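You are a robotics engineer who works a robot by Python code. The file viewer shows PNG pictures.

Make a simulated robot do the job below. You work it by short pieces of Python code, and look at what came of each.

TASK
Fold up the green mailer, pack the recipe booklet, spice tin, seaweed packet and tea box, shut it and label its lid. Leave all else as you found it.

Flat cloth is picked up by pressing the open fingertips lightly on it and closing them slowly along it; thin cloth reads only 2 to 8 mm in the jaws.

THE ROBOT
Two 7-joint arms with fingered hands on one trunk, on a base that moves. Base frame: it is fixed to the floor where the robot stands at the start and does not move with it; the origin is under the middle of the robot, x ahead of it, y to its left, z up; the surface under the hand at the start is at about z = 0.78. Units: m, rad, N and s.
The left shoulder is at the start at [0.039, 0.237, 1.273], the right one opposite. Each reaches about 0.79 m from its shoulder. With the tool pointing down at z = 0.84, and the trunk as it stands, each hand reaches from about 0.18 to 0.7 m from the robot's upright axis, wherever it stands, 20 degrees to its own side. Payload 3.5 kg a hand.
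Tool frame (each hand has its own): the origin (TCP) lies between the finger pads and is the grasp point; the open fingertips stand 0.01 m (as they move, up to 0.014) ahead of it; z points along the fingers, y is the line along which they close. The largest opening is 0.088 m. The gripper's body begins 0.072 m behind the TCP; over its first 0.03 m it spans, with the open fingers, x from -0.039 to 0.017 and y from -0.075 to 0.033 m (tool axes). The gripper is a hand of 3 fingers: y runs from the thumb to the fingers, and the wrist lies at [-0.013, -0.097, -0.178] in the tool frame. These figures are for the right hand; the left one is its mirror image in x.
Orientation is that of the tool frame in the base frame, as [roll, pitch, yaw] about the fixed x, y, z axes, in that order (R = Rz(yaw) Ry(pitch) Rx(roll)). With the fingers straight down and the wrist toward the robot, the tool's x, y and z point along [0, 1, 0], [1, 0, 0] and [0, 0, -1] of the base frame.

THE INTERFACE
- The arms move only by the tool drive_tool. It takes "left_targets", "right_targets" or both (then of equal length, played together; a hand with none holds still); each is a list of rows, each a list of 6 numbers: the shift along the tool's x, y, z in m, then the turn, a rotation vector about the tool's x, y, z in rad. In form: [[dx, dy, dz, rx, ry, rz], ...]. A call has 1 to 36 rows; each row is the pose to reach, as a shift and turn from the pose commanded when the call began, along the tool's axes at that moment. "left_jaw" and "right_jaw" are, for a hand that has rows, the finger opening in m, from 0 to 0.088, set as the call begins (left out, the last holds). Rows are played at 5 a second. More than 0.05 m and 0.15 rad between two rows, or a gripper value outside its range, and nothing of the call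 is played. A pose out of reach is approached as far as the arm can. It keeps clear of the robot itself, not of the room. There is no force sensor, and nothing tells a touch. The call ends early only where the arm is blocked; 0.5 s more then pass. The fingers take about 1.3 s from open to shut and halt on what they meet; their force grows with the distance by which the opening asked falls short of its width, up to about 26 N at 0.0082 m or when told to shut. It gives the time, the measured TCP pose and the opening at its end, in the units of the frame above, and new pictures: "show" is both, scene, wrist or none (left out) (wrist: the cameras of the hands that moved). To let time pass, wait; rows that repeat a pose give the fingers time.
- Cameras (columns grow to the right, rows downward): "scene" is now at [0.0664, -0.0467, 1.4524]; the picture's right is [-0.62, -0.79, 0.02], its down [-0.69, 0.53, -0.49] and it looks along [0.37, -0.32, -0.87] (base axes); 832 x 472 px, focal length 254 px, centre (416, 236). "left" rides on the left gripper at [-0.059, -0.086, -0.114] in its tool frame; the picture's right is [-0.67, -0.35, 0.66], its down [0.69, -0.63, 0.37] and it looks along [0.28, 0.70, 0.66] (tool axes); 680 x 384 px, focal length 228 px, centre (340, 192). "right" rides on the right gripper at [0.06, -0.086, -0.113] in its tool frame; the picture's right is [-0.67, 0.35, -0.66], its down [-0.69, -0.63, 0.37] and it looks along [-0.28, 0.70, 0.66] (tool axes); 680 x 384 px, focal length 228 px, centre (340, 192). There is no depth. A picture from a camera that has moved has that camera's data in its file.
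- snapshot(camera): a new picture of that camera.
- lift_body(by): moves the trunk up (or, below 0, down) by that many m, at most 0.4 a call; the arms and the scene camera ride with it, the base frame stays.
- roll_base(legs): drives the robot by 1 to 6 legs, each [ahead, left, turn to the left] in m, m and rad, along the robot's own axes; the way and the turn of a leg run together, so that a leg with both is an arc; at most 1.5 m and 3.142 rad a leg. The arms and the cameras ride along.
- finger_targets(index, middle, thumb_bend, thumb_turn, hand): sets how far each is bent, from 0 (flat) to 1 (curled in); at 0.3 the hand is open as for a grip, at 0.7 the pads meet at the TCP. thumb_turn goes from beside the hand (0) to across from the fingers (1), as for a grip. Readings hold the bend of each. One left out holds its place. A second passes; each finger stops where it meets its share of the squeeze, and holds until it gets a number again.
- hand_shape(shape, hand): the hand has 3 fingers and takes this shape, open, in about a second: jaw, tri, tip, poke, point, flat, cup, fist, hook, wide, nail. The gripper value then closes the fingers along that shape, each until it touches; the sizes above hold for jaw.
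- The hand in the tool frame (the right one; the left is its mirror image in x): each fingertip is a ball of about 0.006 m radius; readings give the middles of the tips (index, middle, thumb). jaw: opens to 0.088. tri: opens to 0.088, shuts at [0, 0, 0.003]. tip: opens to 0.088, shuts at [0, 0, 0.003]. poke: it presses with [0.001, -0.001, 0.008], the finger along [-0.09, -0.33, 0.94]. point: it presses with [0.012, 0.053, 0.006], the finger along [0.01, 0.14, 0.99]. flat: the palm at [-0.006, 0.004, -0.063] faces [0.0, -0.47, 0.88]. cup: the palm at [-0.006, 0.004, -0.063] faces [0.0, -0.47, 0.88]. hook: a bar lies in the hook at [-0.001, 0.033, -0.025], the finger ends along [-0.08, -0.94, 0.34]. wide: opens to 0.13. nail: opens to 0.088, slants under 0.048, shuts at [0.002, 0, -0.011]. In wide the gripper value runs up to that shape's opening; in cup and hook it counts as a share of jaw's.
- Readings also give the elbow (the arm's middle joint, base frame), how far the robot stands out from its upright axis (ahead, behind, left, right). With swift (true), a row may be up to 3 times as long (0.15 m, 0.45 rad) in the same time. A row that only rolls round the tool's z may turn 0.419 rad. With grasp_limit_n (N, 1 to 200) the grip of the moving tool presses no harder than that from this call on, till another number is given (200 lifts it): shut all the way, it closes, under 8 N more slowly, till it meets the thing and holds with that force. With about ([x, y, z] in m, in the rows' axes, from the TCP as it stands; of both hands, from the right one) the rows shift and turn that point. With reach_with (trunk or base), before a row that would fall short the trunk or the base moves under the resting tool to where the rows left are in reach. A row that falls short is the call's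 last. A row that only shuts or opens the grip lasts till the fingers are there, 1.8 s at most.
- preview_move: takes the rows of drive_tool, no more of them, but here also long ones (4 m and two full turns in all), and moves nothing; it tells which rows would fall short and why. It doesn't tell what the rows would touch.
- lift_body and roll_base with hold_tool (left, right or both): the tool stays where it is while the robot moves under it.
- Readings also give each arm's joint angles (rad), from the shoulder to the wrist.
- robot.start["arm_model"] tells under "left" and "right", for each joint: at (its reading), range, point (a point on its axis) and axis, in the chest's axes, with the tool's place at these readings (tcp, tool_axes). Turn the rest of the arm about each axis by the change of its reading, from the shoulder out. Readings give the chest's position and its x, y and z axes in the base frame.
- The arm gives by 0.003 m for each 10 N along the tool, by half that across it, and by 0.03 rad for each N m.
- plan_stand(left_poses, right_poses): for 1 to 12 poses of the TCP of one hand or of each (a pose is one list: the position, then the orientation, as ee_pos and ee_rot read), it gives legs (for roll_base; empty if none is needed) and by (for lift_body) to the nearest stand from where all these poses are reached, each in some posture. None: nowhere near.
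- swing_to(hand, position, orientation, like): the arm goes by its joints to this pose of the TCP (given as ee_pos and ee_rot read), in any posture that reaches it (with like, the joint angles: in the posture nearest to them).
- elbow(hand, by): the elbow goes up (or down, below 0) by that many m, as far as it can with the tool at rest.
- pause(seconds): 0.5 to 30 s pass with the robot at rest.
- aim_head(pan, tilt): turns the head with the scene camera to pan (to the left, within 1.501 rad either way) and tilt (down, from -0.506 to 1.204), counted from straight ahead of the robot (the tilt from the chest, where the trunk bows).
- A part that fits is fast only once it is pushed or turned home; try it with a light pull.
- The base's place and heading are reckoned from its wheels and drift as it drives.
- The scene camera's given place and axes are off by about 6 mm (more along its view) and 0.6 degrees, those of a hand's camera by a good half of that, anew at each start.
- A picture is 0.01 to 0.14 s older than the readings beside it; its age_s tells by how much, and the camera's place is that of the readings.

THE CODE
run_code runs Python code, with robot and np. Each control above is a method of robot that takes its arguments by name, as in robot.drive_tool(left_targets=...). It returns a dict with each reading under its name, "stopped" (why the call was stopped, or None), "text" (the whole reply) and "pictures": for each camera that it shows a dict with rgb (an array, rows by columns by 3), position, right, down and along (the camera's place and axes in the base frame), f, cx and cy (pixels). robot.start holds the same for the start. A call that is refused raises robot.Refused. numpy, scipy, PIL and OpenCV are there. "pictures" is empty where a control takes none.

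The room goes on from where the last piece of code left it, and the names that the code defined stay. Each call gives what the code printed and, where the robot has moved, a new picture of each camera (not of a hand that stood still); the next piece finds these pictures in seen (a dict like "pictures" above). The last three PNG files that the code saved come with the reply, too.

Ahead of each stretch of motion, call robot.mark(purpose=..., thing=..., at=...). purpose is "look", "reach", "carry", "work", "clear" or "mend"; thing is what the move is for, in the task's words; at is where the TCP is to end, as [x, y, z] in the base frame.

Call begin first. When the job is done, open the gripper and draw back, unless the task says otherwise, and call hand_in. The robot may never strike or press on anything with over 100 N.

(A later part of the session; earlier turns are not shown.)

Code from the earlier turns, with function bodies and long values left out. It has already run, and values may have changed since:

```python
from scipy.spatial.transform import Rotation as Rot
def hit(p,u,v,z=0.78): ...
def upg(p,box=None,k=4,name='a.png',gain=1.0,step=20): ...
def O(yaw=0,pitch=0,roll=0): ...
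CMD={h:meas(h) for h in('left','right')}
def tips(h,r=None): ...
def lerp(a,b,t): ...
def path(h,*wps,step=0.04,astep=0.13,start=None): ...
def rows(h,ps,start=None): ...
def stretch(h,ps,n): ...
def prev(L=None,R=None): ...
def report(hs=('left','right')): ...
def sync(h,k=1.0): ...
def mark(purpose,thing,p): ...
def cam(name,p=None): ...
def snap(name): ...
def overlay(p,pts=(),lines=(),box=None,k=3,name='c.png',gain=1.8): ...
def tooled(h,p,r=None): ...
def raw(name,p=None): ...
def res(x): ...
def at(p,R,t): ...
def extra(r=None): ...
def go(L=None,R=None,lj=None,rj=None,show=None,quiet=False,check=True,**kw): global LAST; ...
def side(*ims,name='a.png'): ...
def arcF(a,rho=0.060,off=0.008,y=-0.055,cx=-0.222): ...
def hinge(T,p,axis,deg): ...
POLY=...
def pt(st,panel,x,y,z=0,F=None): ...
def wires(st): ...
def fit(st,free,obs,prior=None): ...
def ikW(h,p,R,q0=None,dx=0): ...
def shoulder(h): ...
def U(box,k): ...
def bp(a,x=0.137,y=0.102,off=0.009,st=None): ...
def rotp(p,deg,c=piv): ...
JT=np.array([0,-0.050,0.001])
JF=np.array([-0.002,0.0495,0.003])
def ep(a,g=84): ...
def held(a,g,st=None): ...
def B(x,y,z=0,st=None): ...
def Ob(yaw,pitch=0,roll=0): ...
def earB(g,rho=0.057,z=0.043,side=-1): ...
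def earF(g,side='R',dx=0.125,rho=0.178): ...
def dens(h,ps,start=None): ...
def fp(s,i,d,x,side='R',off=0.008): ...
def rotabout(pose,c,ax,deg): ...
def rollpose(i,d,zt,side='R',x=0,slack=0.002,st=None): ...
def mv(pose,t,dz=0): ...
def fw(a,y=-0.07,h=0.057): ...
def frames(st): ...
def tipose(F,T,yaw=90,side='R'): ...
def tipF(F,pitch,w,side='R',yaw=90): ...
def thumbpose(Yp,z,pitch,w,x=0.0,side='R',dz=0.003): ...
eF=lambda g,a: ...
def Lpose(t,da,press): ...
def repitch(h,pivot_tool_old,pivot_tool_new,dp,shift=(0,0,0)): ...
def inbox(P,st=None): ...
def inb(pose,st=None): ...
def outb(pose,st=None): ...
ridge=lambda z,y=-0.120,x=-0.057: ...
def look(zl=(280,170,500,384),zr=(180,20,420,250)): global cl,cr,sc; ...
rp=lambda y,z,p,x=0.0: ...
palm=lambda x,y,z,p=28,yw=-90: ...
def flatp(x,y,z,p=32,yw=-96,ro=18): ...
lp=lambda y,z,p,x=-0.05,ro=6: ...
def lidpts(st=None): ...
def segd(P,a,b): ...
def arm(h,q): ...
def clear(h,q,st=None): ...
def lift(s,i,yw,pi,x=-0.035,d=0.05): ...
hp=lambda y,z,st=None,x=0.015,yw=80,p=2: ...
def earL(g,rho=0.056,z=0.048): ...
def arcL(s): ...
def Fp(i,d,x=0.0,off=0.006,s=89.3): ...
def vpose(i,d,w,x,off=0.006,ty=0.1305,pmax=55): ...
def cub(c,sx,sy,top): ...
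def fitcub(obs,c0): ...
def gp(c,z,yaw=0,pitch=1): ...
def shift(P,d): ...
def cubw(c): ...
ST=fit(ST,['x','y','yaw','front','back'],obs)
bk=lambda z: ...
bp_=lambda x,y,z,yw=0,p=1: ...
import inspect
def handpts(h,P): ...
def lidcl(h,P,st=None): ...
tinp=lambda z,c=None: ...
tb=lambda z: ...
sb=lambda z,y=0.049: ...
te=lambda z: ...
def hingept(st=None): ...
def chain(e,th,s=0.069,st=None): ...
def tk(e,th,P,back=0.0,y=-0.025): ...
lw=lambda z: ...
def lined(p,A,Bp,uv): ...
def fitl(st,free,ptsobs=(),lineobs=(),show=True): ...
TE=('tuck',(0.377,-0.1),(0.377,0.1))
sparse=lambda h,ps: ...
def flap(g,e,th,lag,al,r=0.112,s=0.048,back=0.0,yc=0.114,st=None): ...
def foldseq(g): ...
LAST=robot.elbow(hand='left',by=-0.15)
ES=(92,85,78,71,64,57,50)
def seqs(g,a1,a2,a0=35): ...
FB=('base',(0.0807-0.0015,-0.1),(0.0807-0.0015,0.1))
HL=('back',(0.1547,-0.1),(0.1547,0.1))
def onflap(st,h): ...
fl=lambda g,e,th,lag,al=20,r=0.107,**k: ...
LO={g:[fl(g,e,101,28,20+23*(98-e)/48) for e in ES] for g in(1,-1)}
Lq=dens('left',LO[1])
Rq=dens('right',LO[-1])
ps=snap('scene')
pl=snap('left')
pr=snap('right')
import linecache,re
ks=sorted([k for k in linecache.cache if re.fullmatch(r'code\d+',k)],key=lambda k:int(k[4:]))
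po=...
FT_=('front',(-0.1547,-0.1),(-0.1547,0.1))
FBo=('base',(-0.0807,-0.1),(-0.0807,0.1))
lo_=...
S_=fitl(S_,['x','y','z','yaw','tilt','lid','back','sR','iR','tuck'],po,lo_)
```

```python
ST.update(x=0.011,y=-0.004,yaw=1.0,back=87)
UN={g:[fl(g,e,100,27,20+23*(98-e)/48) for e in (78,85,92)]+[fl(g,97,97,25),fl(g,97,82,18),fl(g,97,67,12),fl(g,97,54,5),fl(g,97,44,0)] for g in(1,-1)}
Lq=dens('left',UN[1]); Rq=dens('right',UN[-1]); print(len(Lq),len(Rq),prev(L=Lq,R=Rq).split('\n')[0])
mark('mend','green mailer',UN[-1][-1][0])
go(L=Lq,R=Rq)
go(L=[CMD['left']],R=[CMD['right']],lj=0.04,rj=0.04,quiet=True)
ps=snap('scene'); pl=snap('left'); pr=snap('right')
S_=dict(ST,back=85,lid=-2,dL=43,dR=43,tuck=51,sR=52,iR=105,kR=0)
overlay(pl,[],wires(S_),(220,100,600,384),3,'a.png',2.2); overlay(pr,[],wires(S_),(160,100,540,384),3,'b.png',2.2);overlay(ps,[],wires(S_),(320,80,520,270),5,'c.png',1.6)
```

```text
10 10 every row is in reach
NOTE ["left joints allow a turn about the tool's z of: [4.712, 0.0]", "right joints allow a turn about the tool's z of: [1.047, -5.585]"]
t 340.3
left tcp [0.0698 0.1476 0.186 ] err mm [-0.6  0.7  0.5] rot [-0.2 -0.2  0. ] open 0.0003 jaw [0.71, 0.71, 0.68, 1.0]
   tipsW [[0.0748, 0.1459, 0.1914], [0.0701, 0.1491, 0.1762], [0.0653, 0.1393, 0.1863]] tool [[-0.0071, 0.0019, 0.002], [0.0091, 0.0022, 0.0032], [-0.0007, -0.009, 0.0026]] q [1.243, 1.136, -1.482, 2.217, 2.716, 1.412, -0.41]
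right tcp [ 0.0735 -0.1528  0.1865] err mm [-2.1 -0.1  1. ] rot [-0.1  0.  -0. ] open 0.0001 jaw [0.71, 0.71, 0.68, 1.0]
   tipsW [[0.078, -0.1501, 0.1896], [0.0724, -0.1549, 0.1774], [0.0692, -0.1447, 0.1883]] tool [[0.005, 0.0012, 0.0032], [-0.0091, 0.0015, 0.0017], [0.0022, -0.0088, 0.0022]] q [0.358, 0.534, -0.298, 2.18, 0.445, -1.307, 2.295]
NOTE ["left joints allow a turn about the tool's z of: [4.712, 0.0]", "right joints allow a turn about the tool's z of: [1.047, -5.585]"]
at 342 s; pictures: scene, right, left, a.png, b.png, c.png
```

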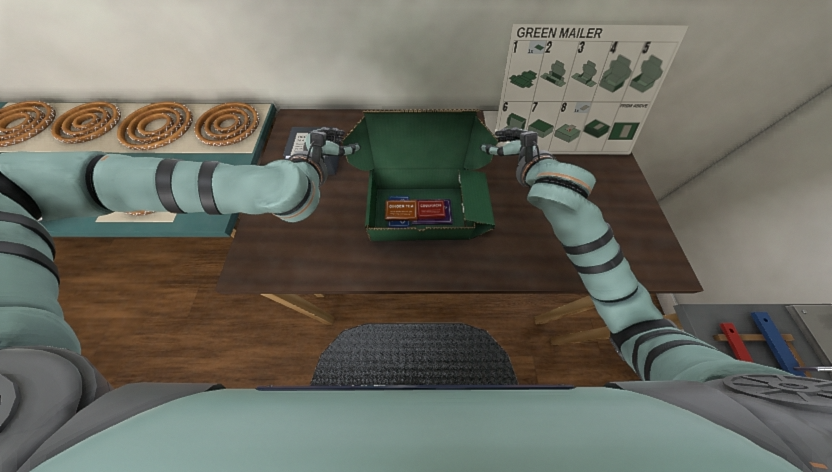

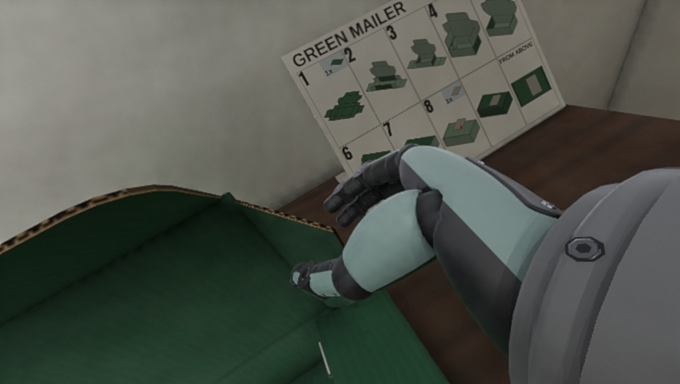

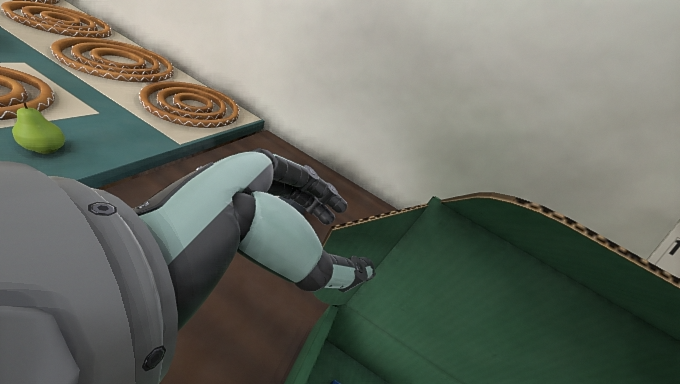

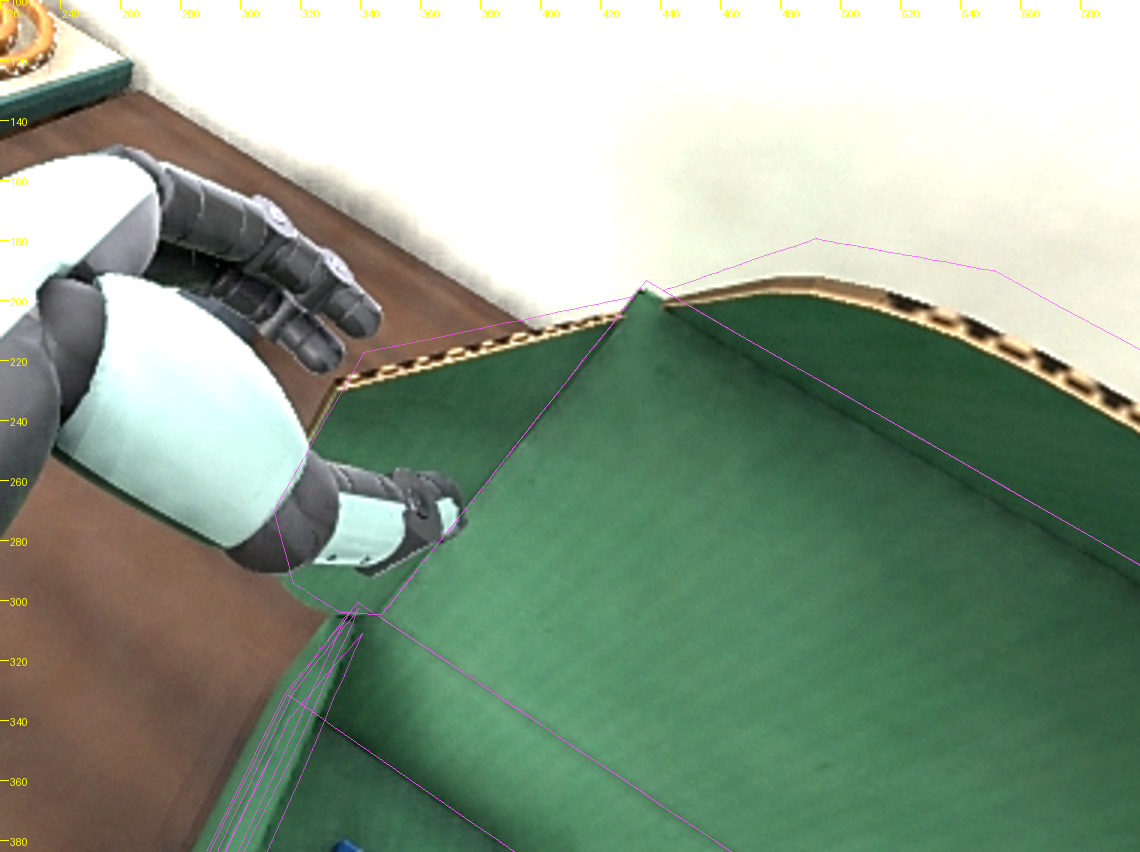

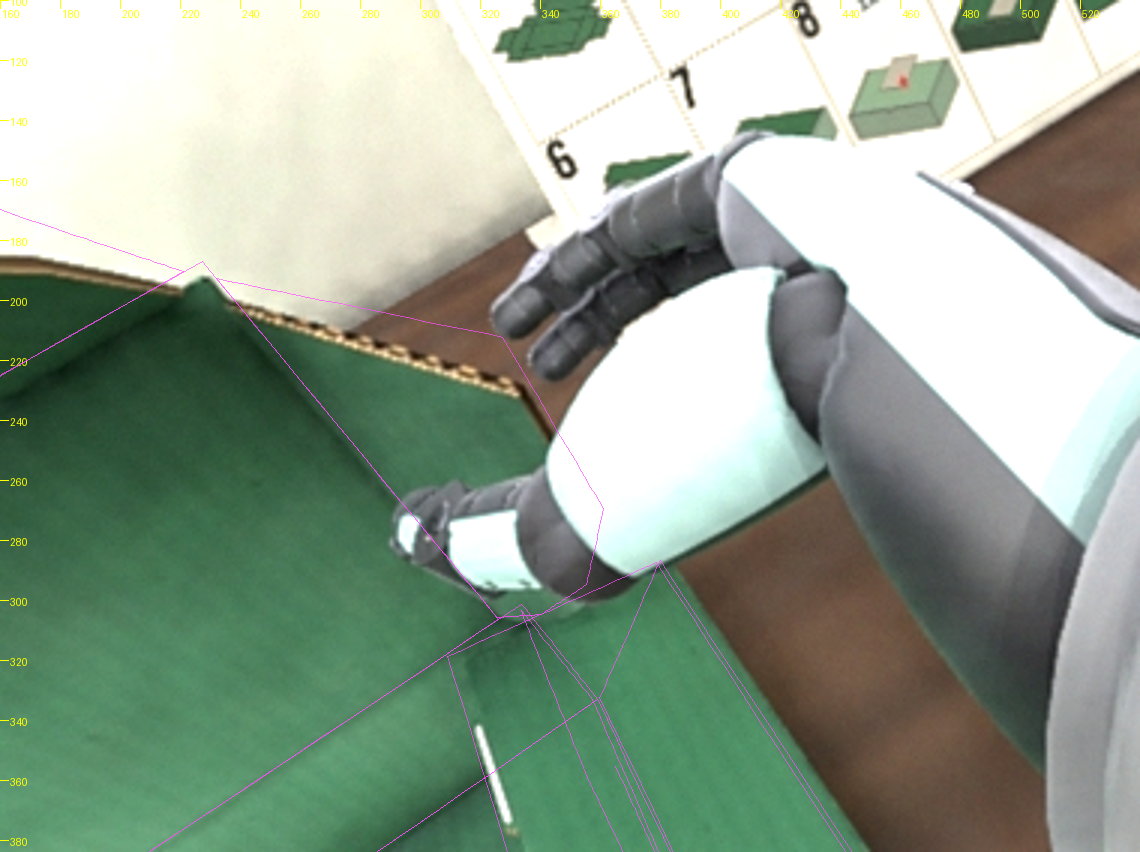

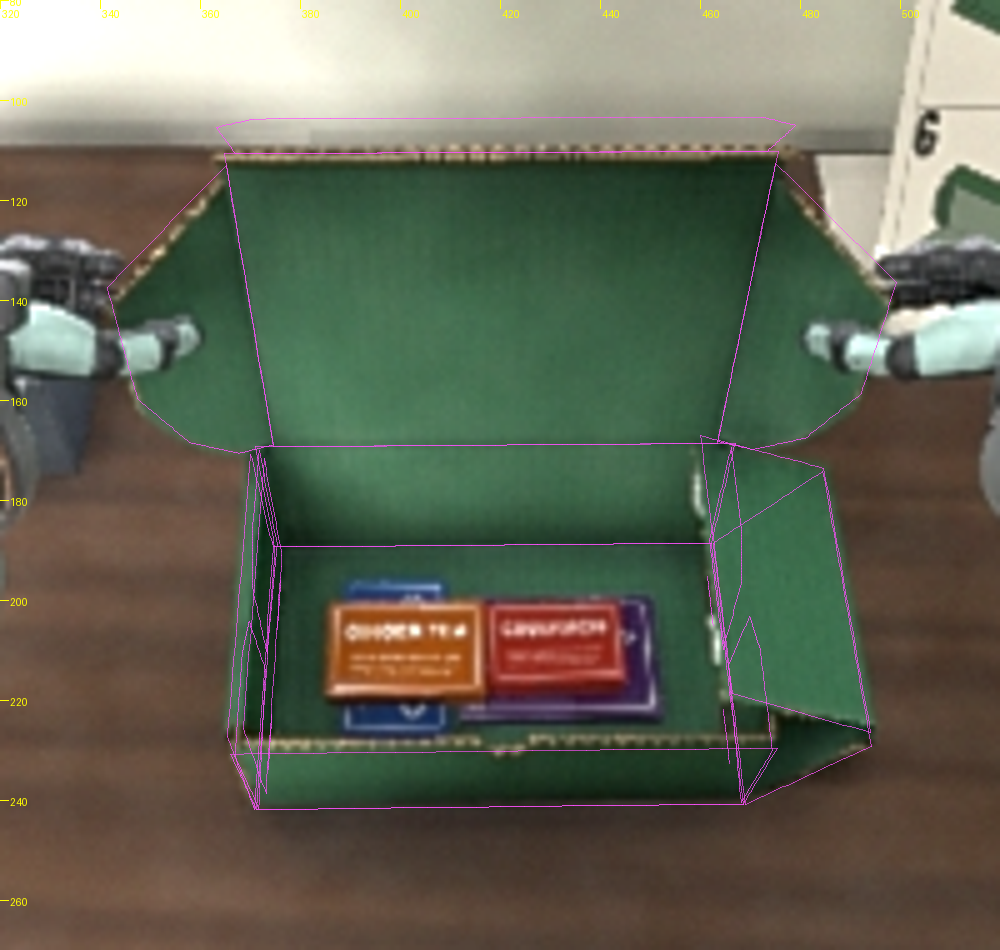

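```python
upg(ps,(355,155,505,255),9,'a.png',2.0,10)
upg(pr,(260,270,480,384),6,'b.png',2.6,10)
```

```text
at 342 s; pictures: a.png, b.png
```

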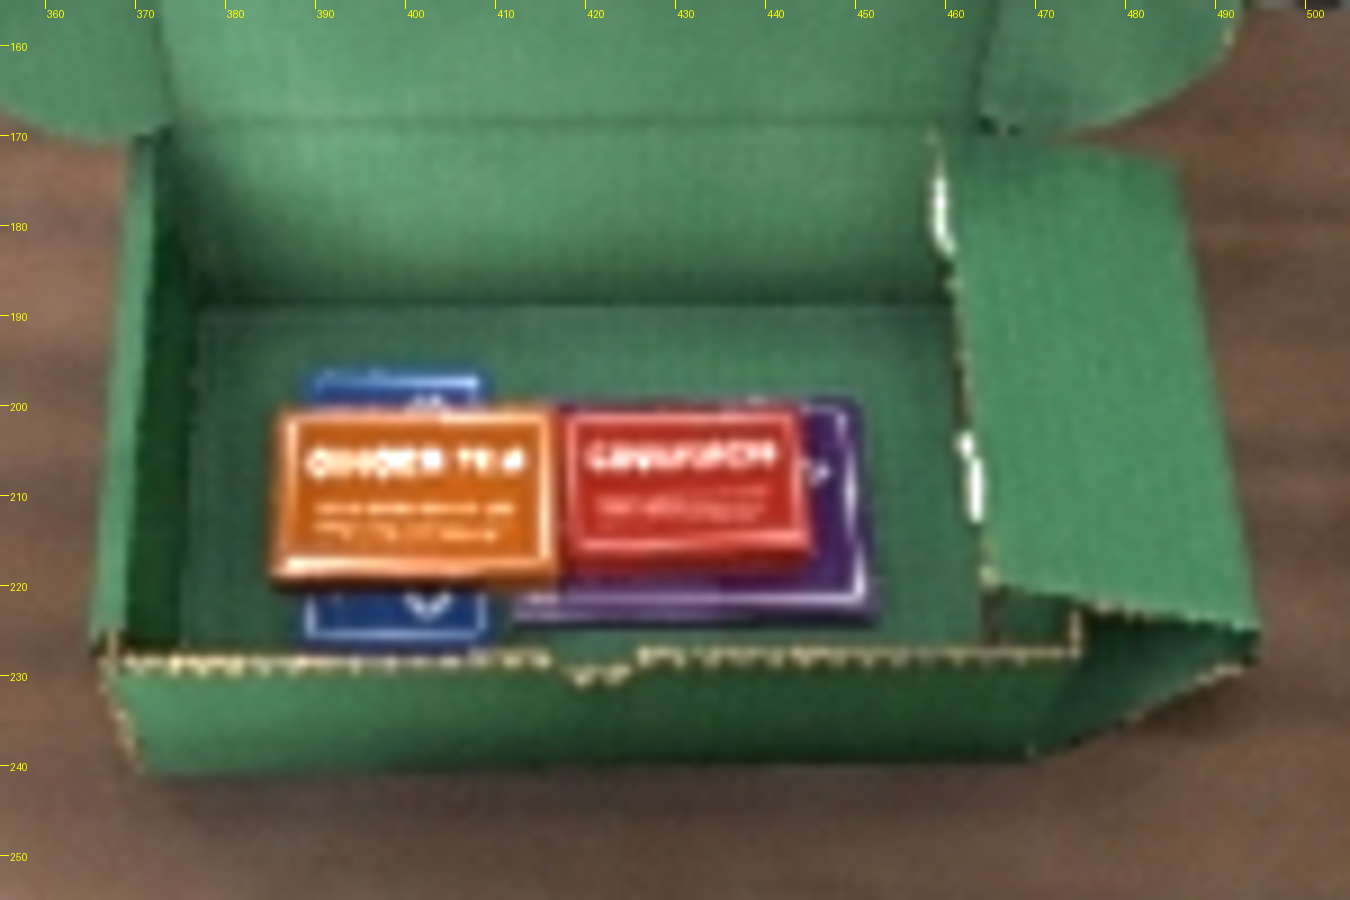

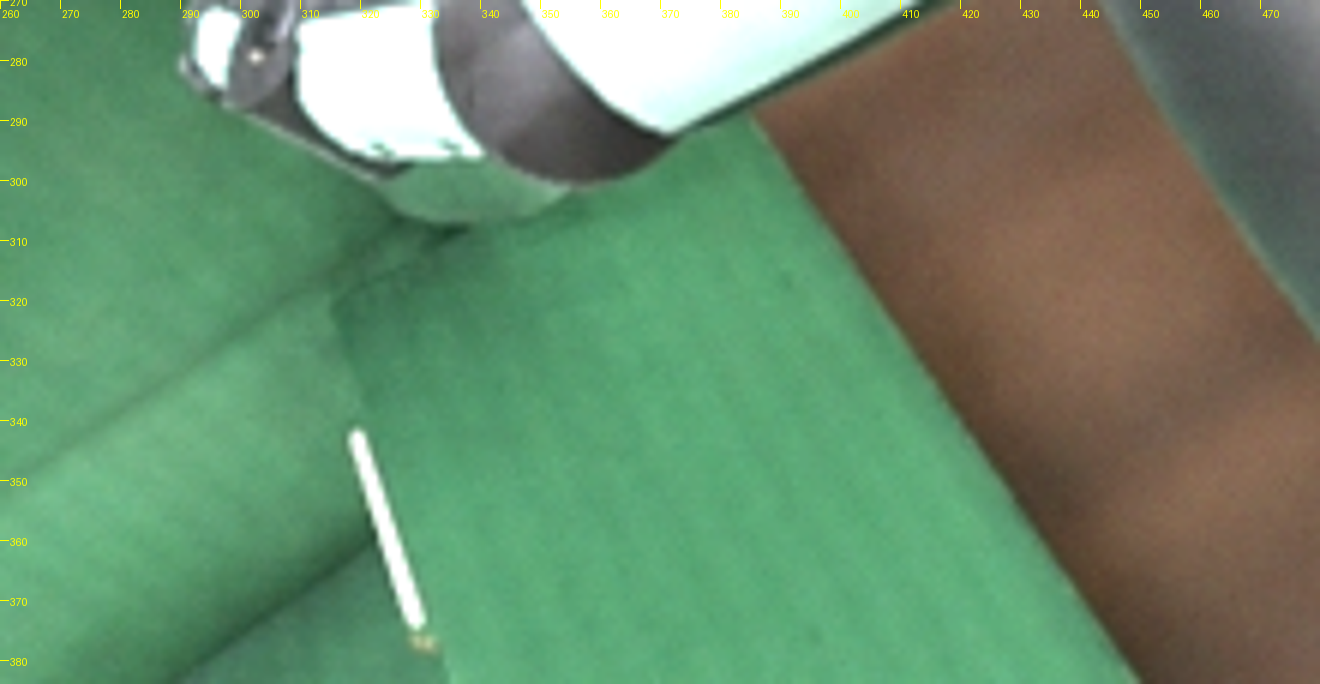

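```python
po=[(ps,(370.5,241),'base',-0.0807,0.1215),(ps,(469.5,239.3),'base',-0.0807,-0.1215),(ps,(366.3,228.8),'front',-0.1547,0.12),(ps,(474.5,227.3),'front',-0.1547,-0.12),
 (pl,(434,196),'lid',0.308,0.1135),(pr,(228,193),'lid',0.308,-0.1135),(pl,(332,228),'dL',0.278,0.178),(pr,(333,229),'dR',0.278,-0.178),(ps,(342,140),'dL',0.278,0.178),(ps,(498.5,139.5),'dR',0.278,-0.178),
 (pr,(314.5,320),'iR',0.073,-0.279),(ps,(458.5,169.5),'iR',0.073,-0.279),(ps,(464.5,219),'iR',-0.073,-0.279),(ps,(494.5,225),'iR',-0.077,-0.205),(ps,(485,173),'iR',0.077,-0.205),(ps,(494.5,228.3),'sR',-0.0807,-0.198)]
lo_=[(ps,(385,189.2),*FB),(ps,(455,188.4),*FB),(ps,(385,168.8),*HL),(ps,(450,168.3),*HL),(pr,(322,361),*FB),(pr,(292,382),*FB),(pr,(325,307),*HL),(pr,(262,349),*HL),(ps,(400,111.5),*TE),(ps,(450,110.8),*TE)]
S_=fitl(dict(S_,z=0,tilt=0),['x','y','yaw','lid','back','front','sR','iR','kR','dL','dR','tuck'],po,lo_)
ST=dict(S_)
print('booklet',[inbox(hit(ps,u,v,0.0075)).round(4).tolist() for u,v in[(450.3,199.3),(452.3,223.3),(412.3,223.6)]])
print('tin',[inbox(hit(ps,u,v,0.0215)).round(4).tolist() for u,v in[(443.8,200.2),(445,216.3),(418,216.6)]])
print('tea',[inbox(hit(ps,u,v,0.0236)).round(4).tolist() for u,v in[(416.5,200.3),(417,218.7),(385.3,219),(386,200.5)]])
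print('seaweed',[inbox(hit(ps,u,v,0.0106)).round(4).tolist() for u,v in[(409,196),(409.3,226.5),(388.5,226.5)]])
for i in range(120,181,10):
    s=dict(ST,sR=89.5,iR=i,kR=-np.interp(i,[0,90,150,180],[0,8,15,10])); print(i,inbox(pt(s,'iR',0,-0.279)).round(4),inbox(pt(s,'iR',0,-0.2825)).round(4))
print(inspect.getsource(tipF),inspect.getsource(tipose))
```

```text
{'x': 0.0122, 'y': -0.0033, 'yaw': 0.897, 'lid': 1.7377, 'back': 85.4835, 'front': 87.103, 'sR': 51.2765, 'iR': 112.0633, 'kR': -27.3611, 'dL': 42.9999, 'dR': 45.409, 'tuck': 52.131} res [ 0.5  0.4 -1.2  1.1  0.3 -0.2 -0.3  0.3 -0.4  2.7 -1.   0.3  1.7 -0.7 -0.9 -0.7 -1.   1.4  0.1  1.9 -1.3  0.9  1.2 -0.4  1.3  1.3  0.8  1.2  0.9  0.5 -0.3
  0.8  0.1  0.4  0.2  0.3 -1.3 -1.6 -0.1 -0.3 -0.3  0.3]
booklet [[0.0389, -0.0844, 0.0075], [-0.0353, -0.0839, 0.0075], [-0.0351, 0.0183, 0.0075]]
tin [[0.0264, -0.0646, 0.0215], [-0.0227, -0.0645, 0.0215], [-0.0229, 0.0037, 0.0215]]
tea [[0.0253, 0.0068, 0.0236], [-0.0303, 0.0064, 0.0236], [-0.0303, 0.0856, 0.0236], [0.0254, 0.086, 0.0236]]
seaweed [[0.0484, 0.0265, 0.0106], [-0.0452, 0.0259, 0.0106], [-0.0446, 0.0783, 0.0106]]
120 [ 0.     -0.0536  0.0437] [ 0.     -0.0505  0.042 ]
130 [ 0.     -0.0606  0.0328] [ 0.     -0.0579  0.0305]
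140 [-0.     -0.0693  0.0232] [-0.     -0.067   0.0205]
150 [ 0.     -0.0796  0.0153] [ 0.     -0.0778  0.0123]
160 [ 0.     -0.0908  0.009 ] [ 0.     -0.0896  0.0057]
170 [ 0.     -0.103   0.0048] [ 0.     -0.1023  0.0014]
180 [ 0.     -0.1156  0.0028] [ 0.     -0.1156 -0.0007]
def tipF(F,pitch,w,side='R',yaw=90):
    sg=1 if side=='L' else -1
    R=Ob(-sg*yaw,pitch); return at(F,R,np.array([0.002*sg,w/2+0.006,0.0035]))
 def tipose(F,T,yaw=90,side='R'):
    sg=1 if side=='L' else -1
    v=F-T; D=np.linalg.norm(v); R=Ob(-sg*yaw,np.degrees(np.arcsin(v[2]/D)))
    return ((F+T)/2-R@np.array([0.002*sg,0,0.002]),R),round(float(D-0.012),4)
at 342 s; pictures: none, as the robot has not moved
```

```python
ST['kR']=-12
from scipy.optimize import brentq
XR=-0.012; YW=83
def sidecfg(s,i,d,w,off=0.0075):
    st=dict(ST,sR=s,iR=i,kR=-np.interp(i,[90,150,180],[12,16,12])); F=pt(st,'iR',XR,-0.205-d,-off)
    Tf=lambda h:pt(st,'sR',XR,-0.1225-h,-off)
    f=lambda h:np.linalg.norm(Tf(h)-F)-(w+0.012)
    hs=np.linspace(0.005,0.07,66); v=np.array([f(h) for h in hs]); k=np.argmin(np.abs(v[:np.argmin(v)+1])); h=hs[k]
    P,w2=tipose(F,Tf(h),YW,'R'); return P,round(h,3),w2,st
for s,i,d,w in[(51,108,0.055,0.056),(60,118,0.055,0.056),(70,121,0.055,0.056),(80,123,0.056,0.056),(87,126,0.058,0.056),(89.5,130,0.059,0.054)]:
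    P,h,w2,st=sidecfg(s,i,d,w); q,R_=inb(P); hp_=handpts('right',P)
    a=inbox(pt(st,'iR',0,-0.205,0.0015)); b=inbox(pt(st,'iR',0,-0.279,0.0015)); zc=np.interp(-0.1205,[a[1],b[1]],[a[2],b[2]]) if a[1]<-0.1205 else np.nan
    print(s,i,'tcp',q.round(4),'pitch',round(np.degrees(np.arcsin(R_[2,1])),1),'h',h,w2,'underside at ear',round(zc,4),'cam z',hp_[0][0][2].round(3),'wrist z',hp_[2][0][2].round(3),lidcl('right',P).min())
rw=lambda y,z,p,x=XR: outb((np.array([x,-y,z]),O(YW,p)))
for a in[(0.1005,0.0372,22),(0.111,0.0236,0.5),(0.118,0.0208,-9),(0.118,0.09,0)]: print(a,lidcl('right',rw(*a)))
```

```text
51 108 tcp [-0.0142 -0.1443  0.0677] pitch 50.0 h 0.058 0.0559 underside at ear 0.083 cam z 0.074 wrist z 0.108 0.048
60 118 tcp [-0.0142 -0.1276  0.0576] pitch 48.2 h 0.04 0.0559 underside at ear 0.072 cam z 0.069 wrist z 0.104 0.049
70 121 tcp [-0.0141 -0.1165  0.0532] pitch 41.0 h 0.034 0.0561 underside at ear 0.0709 cam z 0.082 wrist z 0.124 0.049
80 123 tcp [-0.0141 -0.1069  0.0493] pitch 30.7 h 0.032 0.0561 underside at ear 0.0737 cam z 0.103 wrist z 0.153 0.039
87 126 tcp [-0.0141 -0.1006  0.0436] pitch 22.8 h 0.029 0.0561 underside at ear 0.0779 cam z 0.114 wrist z 0.17 0.036
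89.5 130 tcp [-0.0141 -0.0992  0.04  ] pitch 18.0 h 0.028 0.0539 underside at ear nan cam z 0.121 wrist z 0.179 0.029
(0.1005, 0.0372, 22) [0.121 0.114 0.067 0.034 0.038 0.059 0.063 0.082]
(0.111, 0.0236, 0.5) [0.105 0.095 0.027 0.014 0.037 0.067 0.058 0.083]
(0.118, 0.0208, -9) [0.1   0.087 0.012 0.01  0.037 0.069 0.056 0.086]
(0.118, 0.09, 0) [0.109 0.102 0.056 0.02  0.029 0.06  0.042 0.078]
at 342 s; pictures: none, as the robot has not moved
```

```python
A0=sidecfg(51,109,0.055,0.056)[0]
backz=lambda P,d:(P[0]-P[1][:,2]*d,P[1])
lw=lambda z,x=-0.025:outb((np.array([x,0.119,z]),O(-90,14)))
pL=backz(CMD['left'],0.045); pR=backz(CMD['right'],0.045)
pre=shift(backz(A0,0.05),[0,0,0.008])
Rm=dens('right',[pR,shift(lerp(pR,pre,0.5),[-0.01,-0.025,0.005]),pre,backz(A0,0.02),A0])
Lm=dens('left',[pL,shift(lerp(pL,lw(0.125),0.5),[-0.015,0.015,0.0]),lw(0.115),lw(0.09),lw(0.061)])
print(len(Lm),len(Rm)); print(prev(L=Lm,R=Rm))
print(np.min([lidcl('right',P) for P in Rm],axis=0),np.min([lidcl('left',P) for P in Lm],axis=0))
for P in Rm: print(inbox(P[0]+P[1]@JT).round(3),inbox(P[0]+P[1]@JF).round(3))
```

```text
21 19
every row is in reach
left fingertips at the last pose, as now bent (base frame): [[0.36, -0.241, 0.848], [0.374, -0.243, 0.848], [0.37, -0.191, 0.836]]
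right fingertips at the last pose, as now bent (base frame): [[0.352, -0.461, 0.868], [0.367, -0.464, 0.867], [0.35, -0.494, 0.827]]
[0.122 0.163 0.151 0.103 0.068 0.048 0.073 0.043] [0.122 0.118 0.064 0.037 0.036 0.033 0.053 0.014]
[-0.001 -0.145  0.208] [ 0.07  -0.214  0.197]
[-0.009 -0.152  0.198] [ 0.069 -0.214  0.196]
[-0.016 -0.158  0.188] [ 0.067 -0.213  0.195]
[-0.022 -0.166  0.178] [ 0.064 -0.213  0.194]
[-0.028 -0.173  0.168] [ 0.06  -0.212  0.194]
[-0.033 -0.181  0.158] [ 0.056 -0.21   0.192]
[-0.037 -0.189  0.148] [ 0.051 -0.209  0.191]
[-0.04  -0.197  0.139] [ 0.045 -0.207  0.189]
[-0.042 -0.205  0.13 ] [ 0.039 -0.205  0.187]
[-0.042 -0.207  0.12 ] [ 0.034 -0.197  0.184]
[-0.04  -0.209  0.111] [ 0.029 -0.189  0.179]
[-0.039 -0.21   0.102] [ 0.023 -0.182  0.175]
[-0.036 -0.211  0.094] [ 0.016 -0.174  0.17 ]
[-0.033 -0.212  0.086] [ 0.01  -0.167  0.164]
[-0.03  -0.213  0.079] [ 0.002 -0.161  0.157]
[-0.026 -0.213  0.072] [-0.005 -0.154  0.15 ]
[-0.023 -0.212  0.067] [-0.013 -0.149  0.142]
[-0.02  -0.189  0.04 ] [-0.01  -0.126  0.116]
[-0.018 -0.174  0.027] [-0.008 -0.11   0.103]
at 342 s; pictures: scene
```

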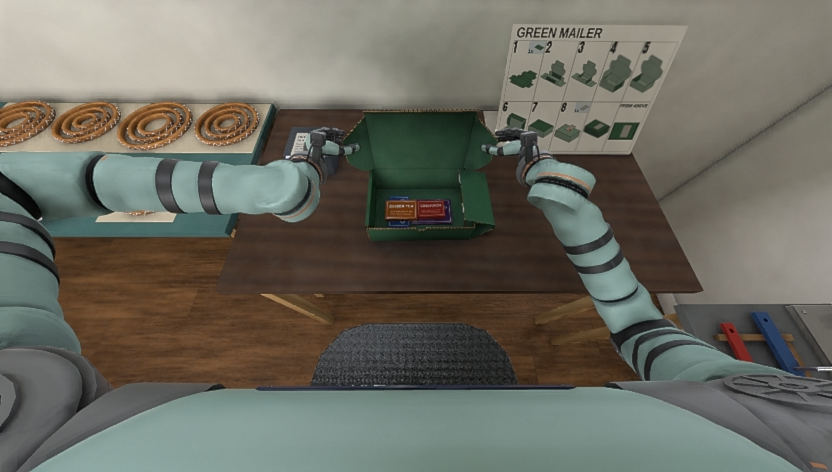

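```python
mark('mend','green mailer',A0[0])
go(L=Lm[:2],R=Rm[:2],quiet=True) if False else None
go(L=Lm,R=Rm,lj=0.045,rj=0.045) if False else None
n=8
go(L=Lm[:n],R=Rm[:n],quiet=True)
go(L=Lm[n:],R=Rm[n:],rj=0.072,lj=0.048)
ps=snap('scene'); pl=snap('left'); pr=snap('right')
overlay(pl,[],wires(ST),(200,60,560,384),3,'a.png',2.2); overlay(pr,[],wires(ST),(120,60,480,384),3,'b.png',2.2)
```

```text
NOTE ["left joints allow a turn about the tool's z of: [0.175, -0.524]", "right joints allow a turn about the tool's z of: [1.92, -6.283]"]
NOTE ["left joints allow a turn about the tool's z of: [4.363, -2.269]", "right joints allow a turn about the tool's z of: [4.014, -6.283]"]
t 347.7
Traceback (most recent call last):
  File "code227", line 6, in <module>
    go(L=Lm[n:],R=Rm[n:],rj=0.072,lj=0.048)
    ~~^^^^^^^^^^^^^^^^^^^^^^^^^^^^^^^^^^^^^
  File "code23", line 30, in go
    if not quiet: print('t',LAST['clock']); report(list(P))
                                            ~~~~~~^^^^^^^^^
  File "code10", line 44, in report
    p,R=meas(h); e=Rot.from_matrix(R@CMD[h][1].T).as_rotvec()
        ~~~~^^^
  File "code10", line 12, in meas
    r=r or LAST; return Wi(r[h+'_ee_pos']),RB.T@Rm(r[h+'_ee_rot'])
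                                                ~~^^^^^^^^^^^^^^^^
TypeError: 'list' object is not callable
at 348 s; pictures: scene, right, left
```

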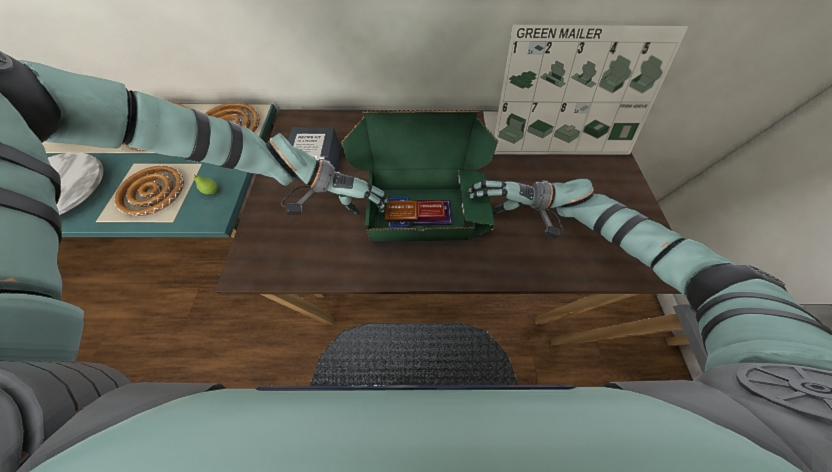

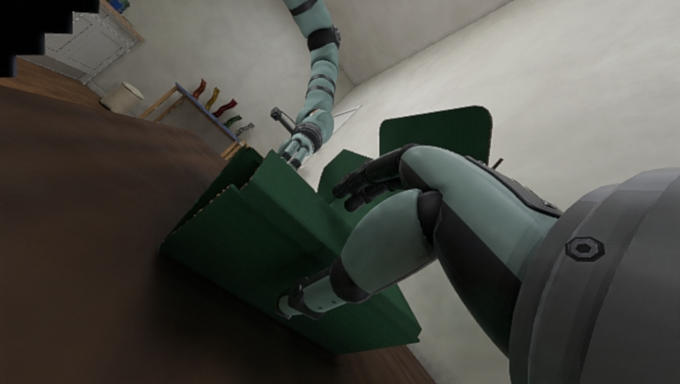

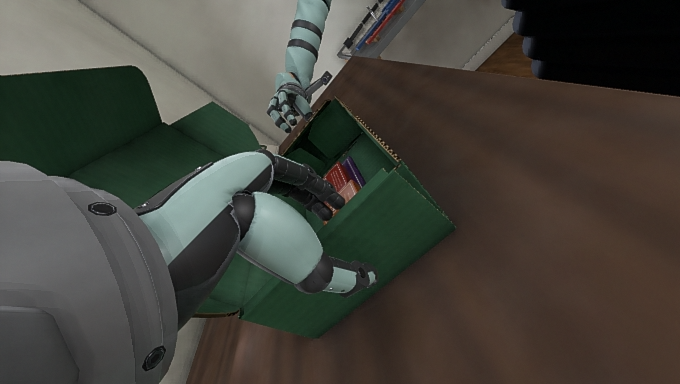

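```python
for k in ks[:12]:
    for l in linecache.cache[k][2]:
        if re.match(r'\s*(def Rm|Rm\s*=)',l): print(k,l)
Rm=lambda e:Rot.from_euler('xyz',e).as_matrix()
report()
ps=snap('scene'); pl=snap('left'); pr=snap('right')
overlay(pl,[],wires(ST),(200,60,560,384),3,'a.png',2.2); overlay(pr,[],wires(ST),(120,100,480,384),3.5,'b.png',2.8)
print('L tips box',np.round(inbox(tips('left')),4).tolist()); print('R tips box',np.round(inbox(tips('right')),4).tolist())
```

```text
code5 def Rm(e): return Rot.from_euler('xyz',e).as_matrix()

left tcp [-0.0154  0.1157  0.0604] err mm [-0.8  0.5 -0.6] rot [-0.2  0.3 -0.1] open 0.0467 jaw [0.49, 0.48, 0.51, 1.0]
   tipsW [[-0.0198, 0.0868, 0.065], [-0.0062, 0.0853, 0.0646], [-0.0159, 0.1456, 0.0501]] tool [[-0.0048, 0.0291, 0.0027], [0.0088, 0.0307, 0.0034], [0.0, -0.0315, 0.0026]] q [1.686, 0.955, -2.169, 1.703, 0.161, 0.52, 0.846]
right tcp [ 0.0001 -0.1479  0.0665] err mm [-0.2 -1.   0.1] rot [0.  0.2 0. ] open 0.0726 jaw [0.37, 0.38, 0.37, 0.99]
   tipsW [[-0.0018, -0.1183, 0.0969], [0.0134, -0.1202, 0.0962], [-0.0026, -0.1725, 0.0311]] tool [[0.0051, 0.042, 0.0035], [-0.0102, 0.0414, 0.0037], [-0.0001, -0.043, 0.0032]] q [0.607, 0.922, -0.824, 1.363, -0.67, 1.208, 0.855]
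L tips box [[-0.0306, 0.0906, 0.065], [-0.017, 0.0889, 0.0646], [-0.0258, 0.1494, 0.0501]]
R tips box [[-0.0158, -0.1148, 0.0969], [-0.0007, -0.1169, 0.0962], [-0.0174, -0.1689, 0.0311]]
at 348 s; pictures: a.png, b.png
```

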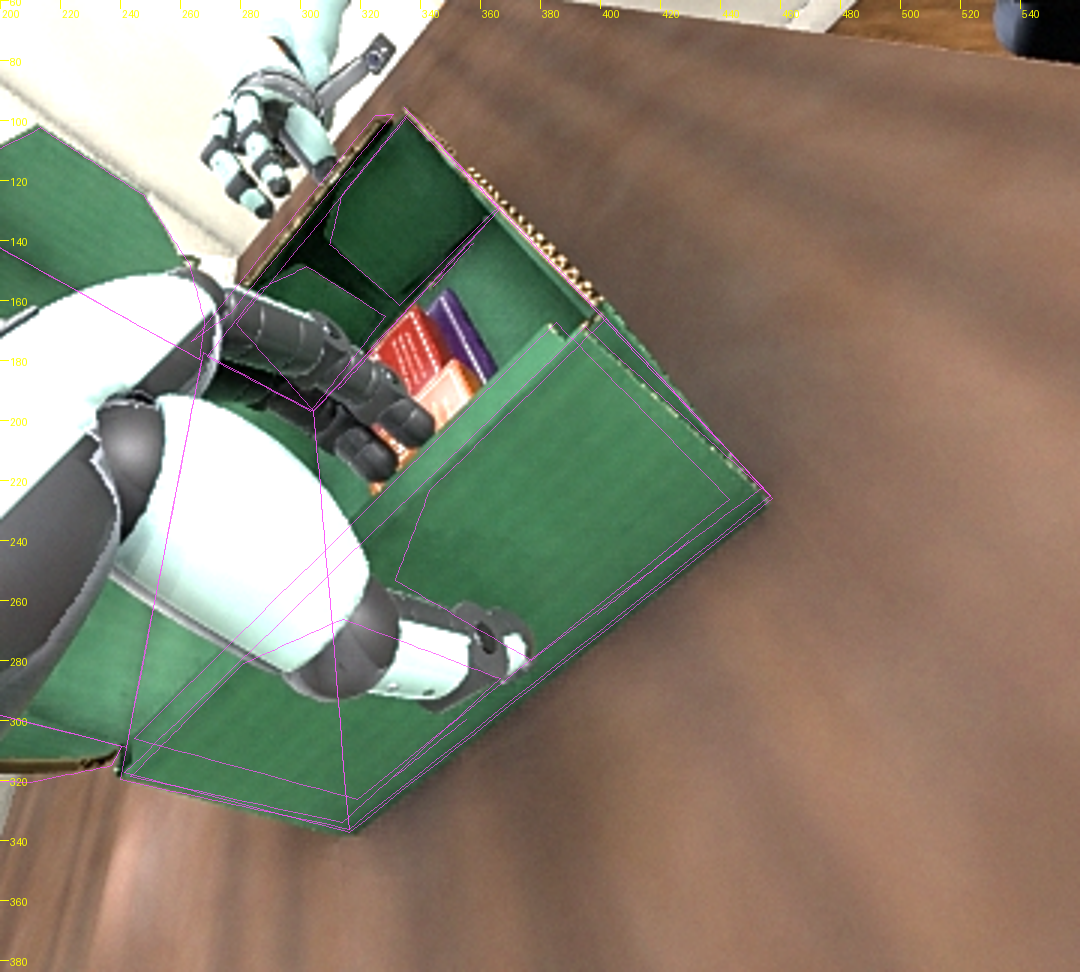

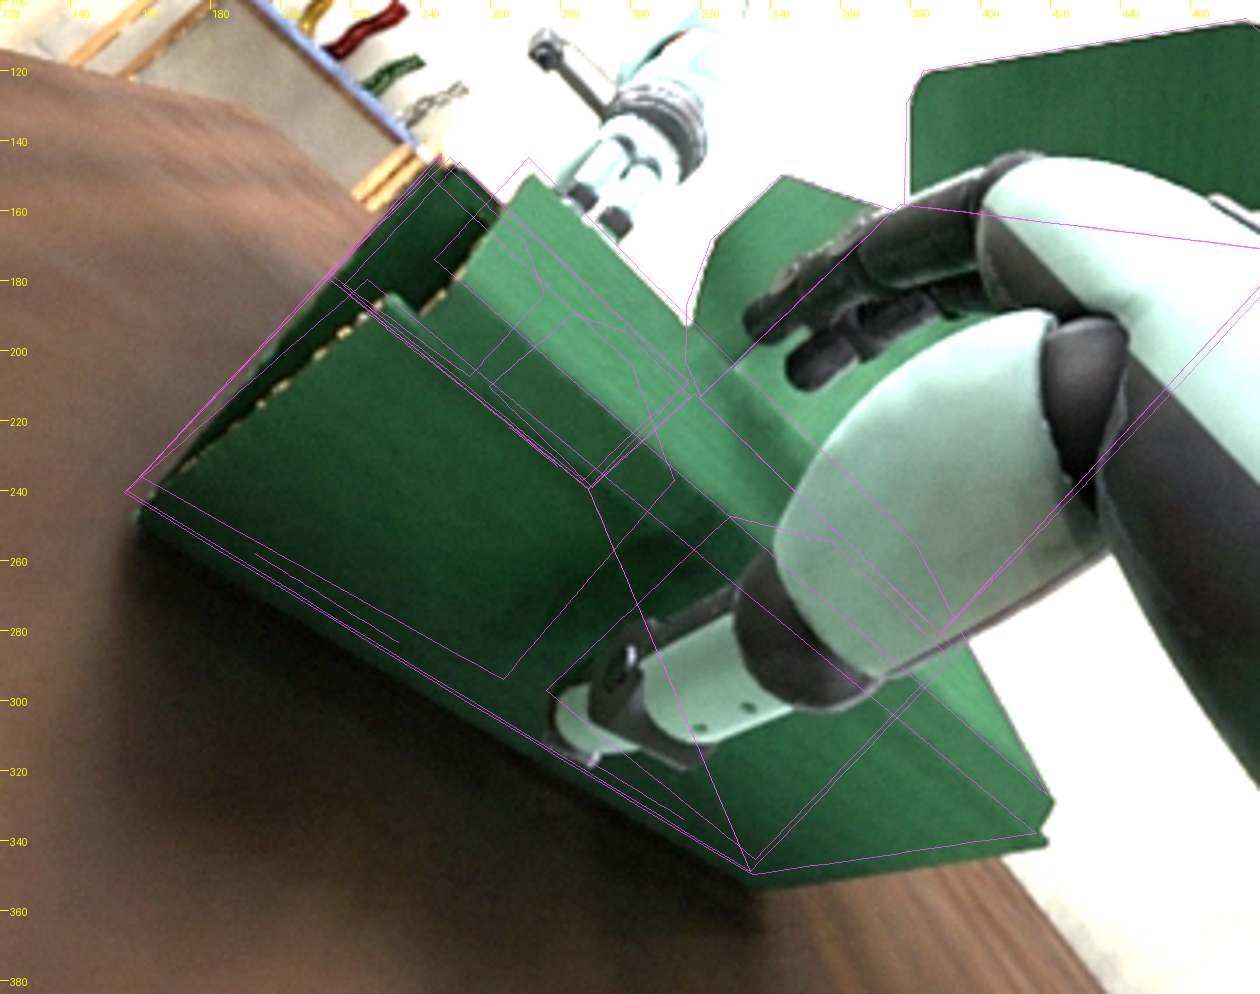

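```python
SWP=[sidecfg(*a)[0] for a in[(55,112,0.055,0.056),(62,116,0.055,0.056),(70,117,0.055,0.056),(78,119,0.056,0.056),(85,123,0.058,0.056),(89,129,0.059,0.056)]]
mark('mend','green mailer',SWP[-1][0])
go(L=[CMD['left']]*2,R=[CMD['right']]*2,lj=0.0,rj=0.056,quiet=True)
LAST=robot.pause(seconds=0.5) if LAST['left_gripper opening']>0.015 else LAST if 'left_gripper opening' in LAST else LAST
```

```text
NOTE ["left joints allow a turn about the tool's z of: [4.363, -2.269]", "right joints allow a turn about the tool's z of: [4.014, -6.283]"]
Traceback (most recent call last):
  File "code229", line 4, in <module>
    LAST=robot.pause(seconds=0.5) if LAST['left_gripper opening']>0.015 else LAST if 'left_gripper opening' in LAST else LAST
                                     ~~~~^^^^^^^^^^^^^^^^^^^^^^^^
KeyError: 'left_gripper opening'
at 351 s; pictures: scene, right, left
```

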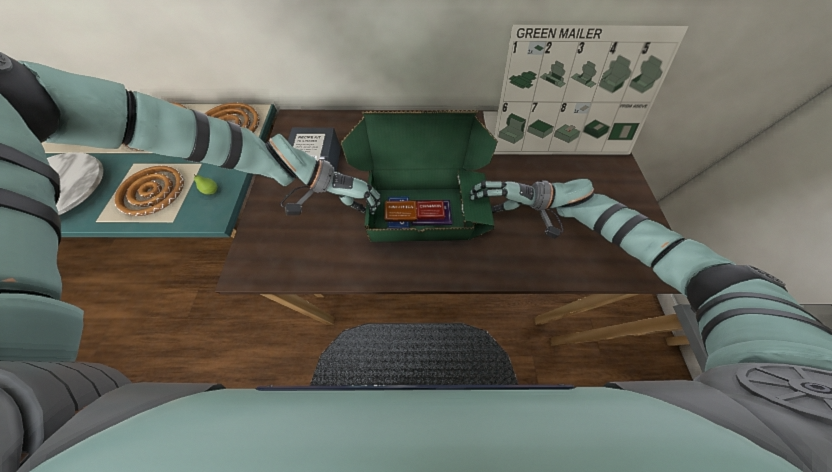

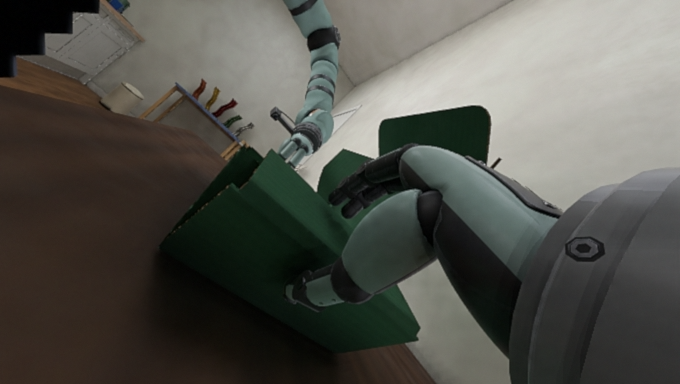

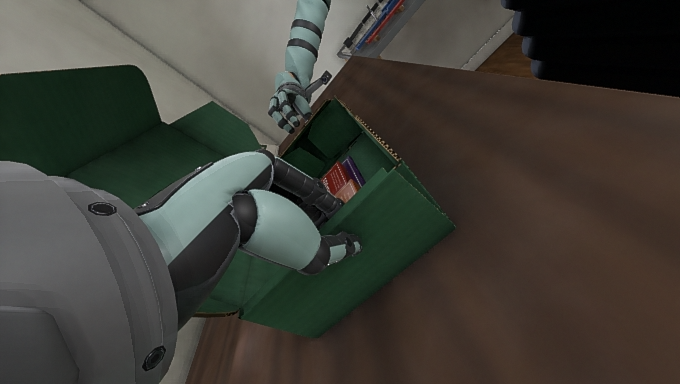

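```python
report(['left'])
go(R=dens('right',SWP))
report(['left'])
ST.update(sR=89,iR=129,kR=-14)
ps=snap('scene'); pl=snap('left'); pr=snap('right')
overlay(pl,[],wires(ST),(240,60,440,240),5,'a.png',2.6); overlay(pr,[],wires(ST),(120,60,480,384),3.5,'b.png',2.4); overlay(ps,[],wires(ST),(340,140,520,260),7,'c.png',1.8)
print('R tips box',np.round(inbox(tips('right')),4).tolist())
```

```text
left tcp [-0.0159  0.1173  0.0613] err mm [-1.3  2.   0.3] rot [-0.2  0.3  0. ] open 0.0048 jaw [0.69, 0.69, 0.66, 1.0]
   tipsW [[-0.0218, 0.1101, 0.06], [-0.0067, 0.1089, 0.0601], [-0.0169, 0.1254, 0.0573]] tool [[-0.006, 0.0066, 0.003], [0.0091, 0.008, 0.0032], [-0.0008, -0.0089, 0.0019]] q [1.686, 0.956, -2.171, 1.709, 0.161, 0.517, 0.848]
NOTE ["right joints allow a turn about the tool's z of: [2.269, -4.189]"]
t 352.9
right tcp [-0.0004 -0.1067  0.0531] err mm [-0.1 -3.7 14.5] rot [ 2.1 -1.  -0.3] open 0.0571 jaw [0.44, 0.42, 0.44, 1.0]
   tipsW [[-0.0024, -0.0725, 0.0648], [0.0128, -0.0726, 0.0668], [-0.0023, -0.1375, 0.0365]] tool [[0.0057, 0.0356, 0.0033], [-0.0095, 0.0378, 0.0023], [-0.0013, -0.0349, 0.0024]] q [0.899, 1.019, -1.138, 1.63, -0.976, 0.717, 1.529]
left tcp [-0.0172  0.1157  0.0605] err mm [-2.5  0.5 -0.5] rot [-0.1  0.2  0.1] open 0.0047 jaw [0.69, 0.69, 0.66, 1.0]
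   tipsW [[-0.023, 0.1085, 0.0592], [-0.0079, 0.1074, 0.0593], [-0.0175, 0.1235, 0.0568]] tool [[-0.006, 0.0066, 0.003], [0.0091, 0.008, 0.0032], [-0.0002, -0.0084, 0.0017]] q [1.682, 0.951, -2.171, 1.695, 0.159, 0.525, 0.846]
R tips box [[-0.0157, -0.0689, 0.0648], [-0.0005, -0.0693, 0.0668], [-0.0166, -0.1339, 0.0365]]
at 353 s; pictures: scene, right, a.png, b.png, c.png
```

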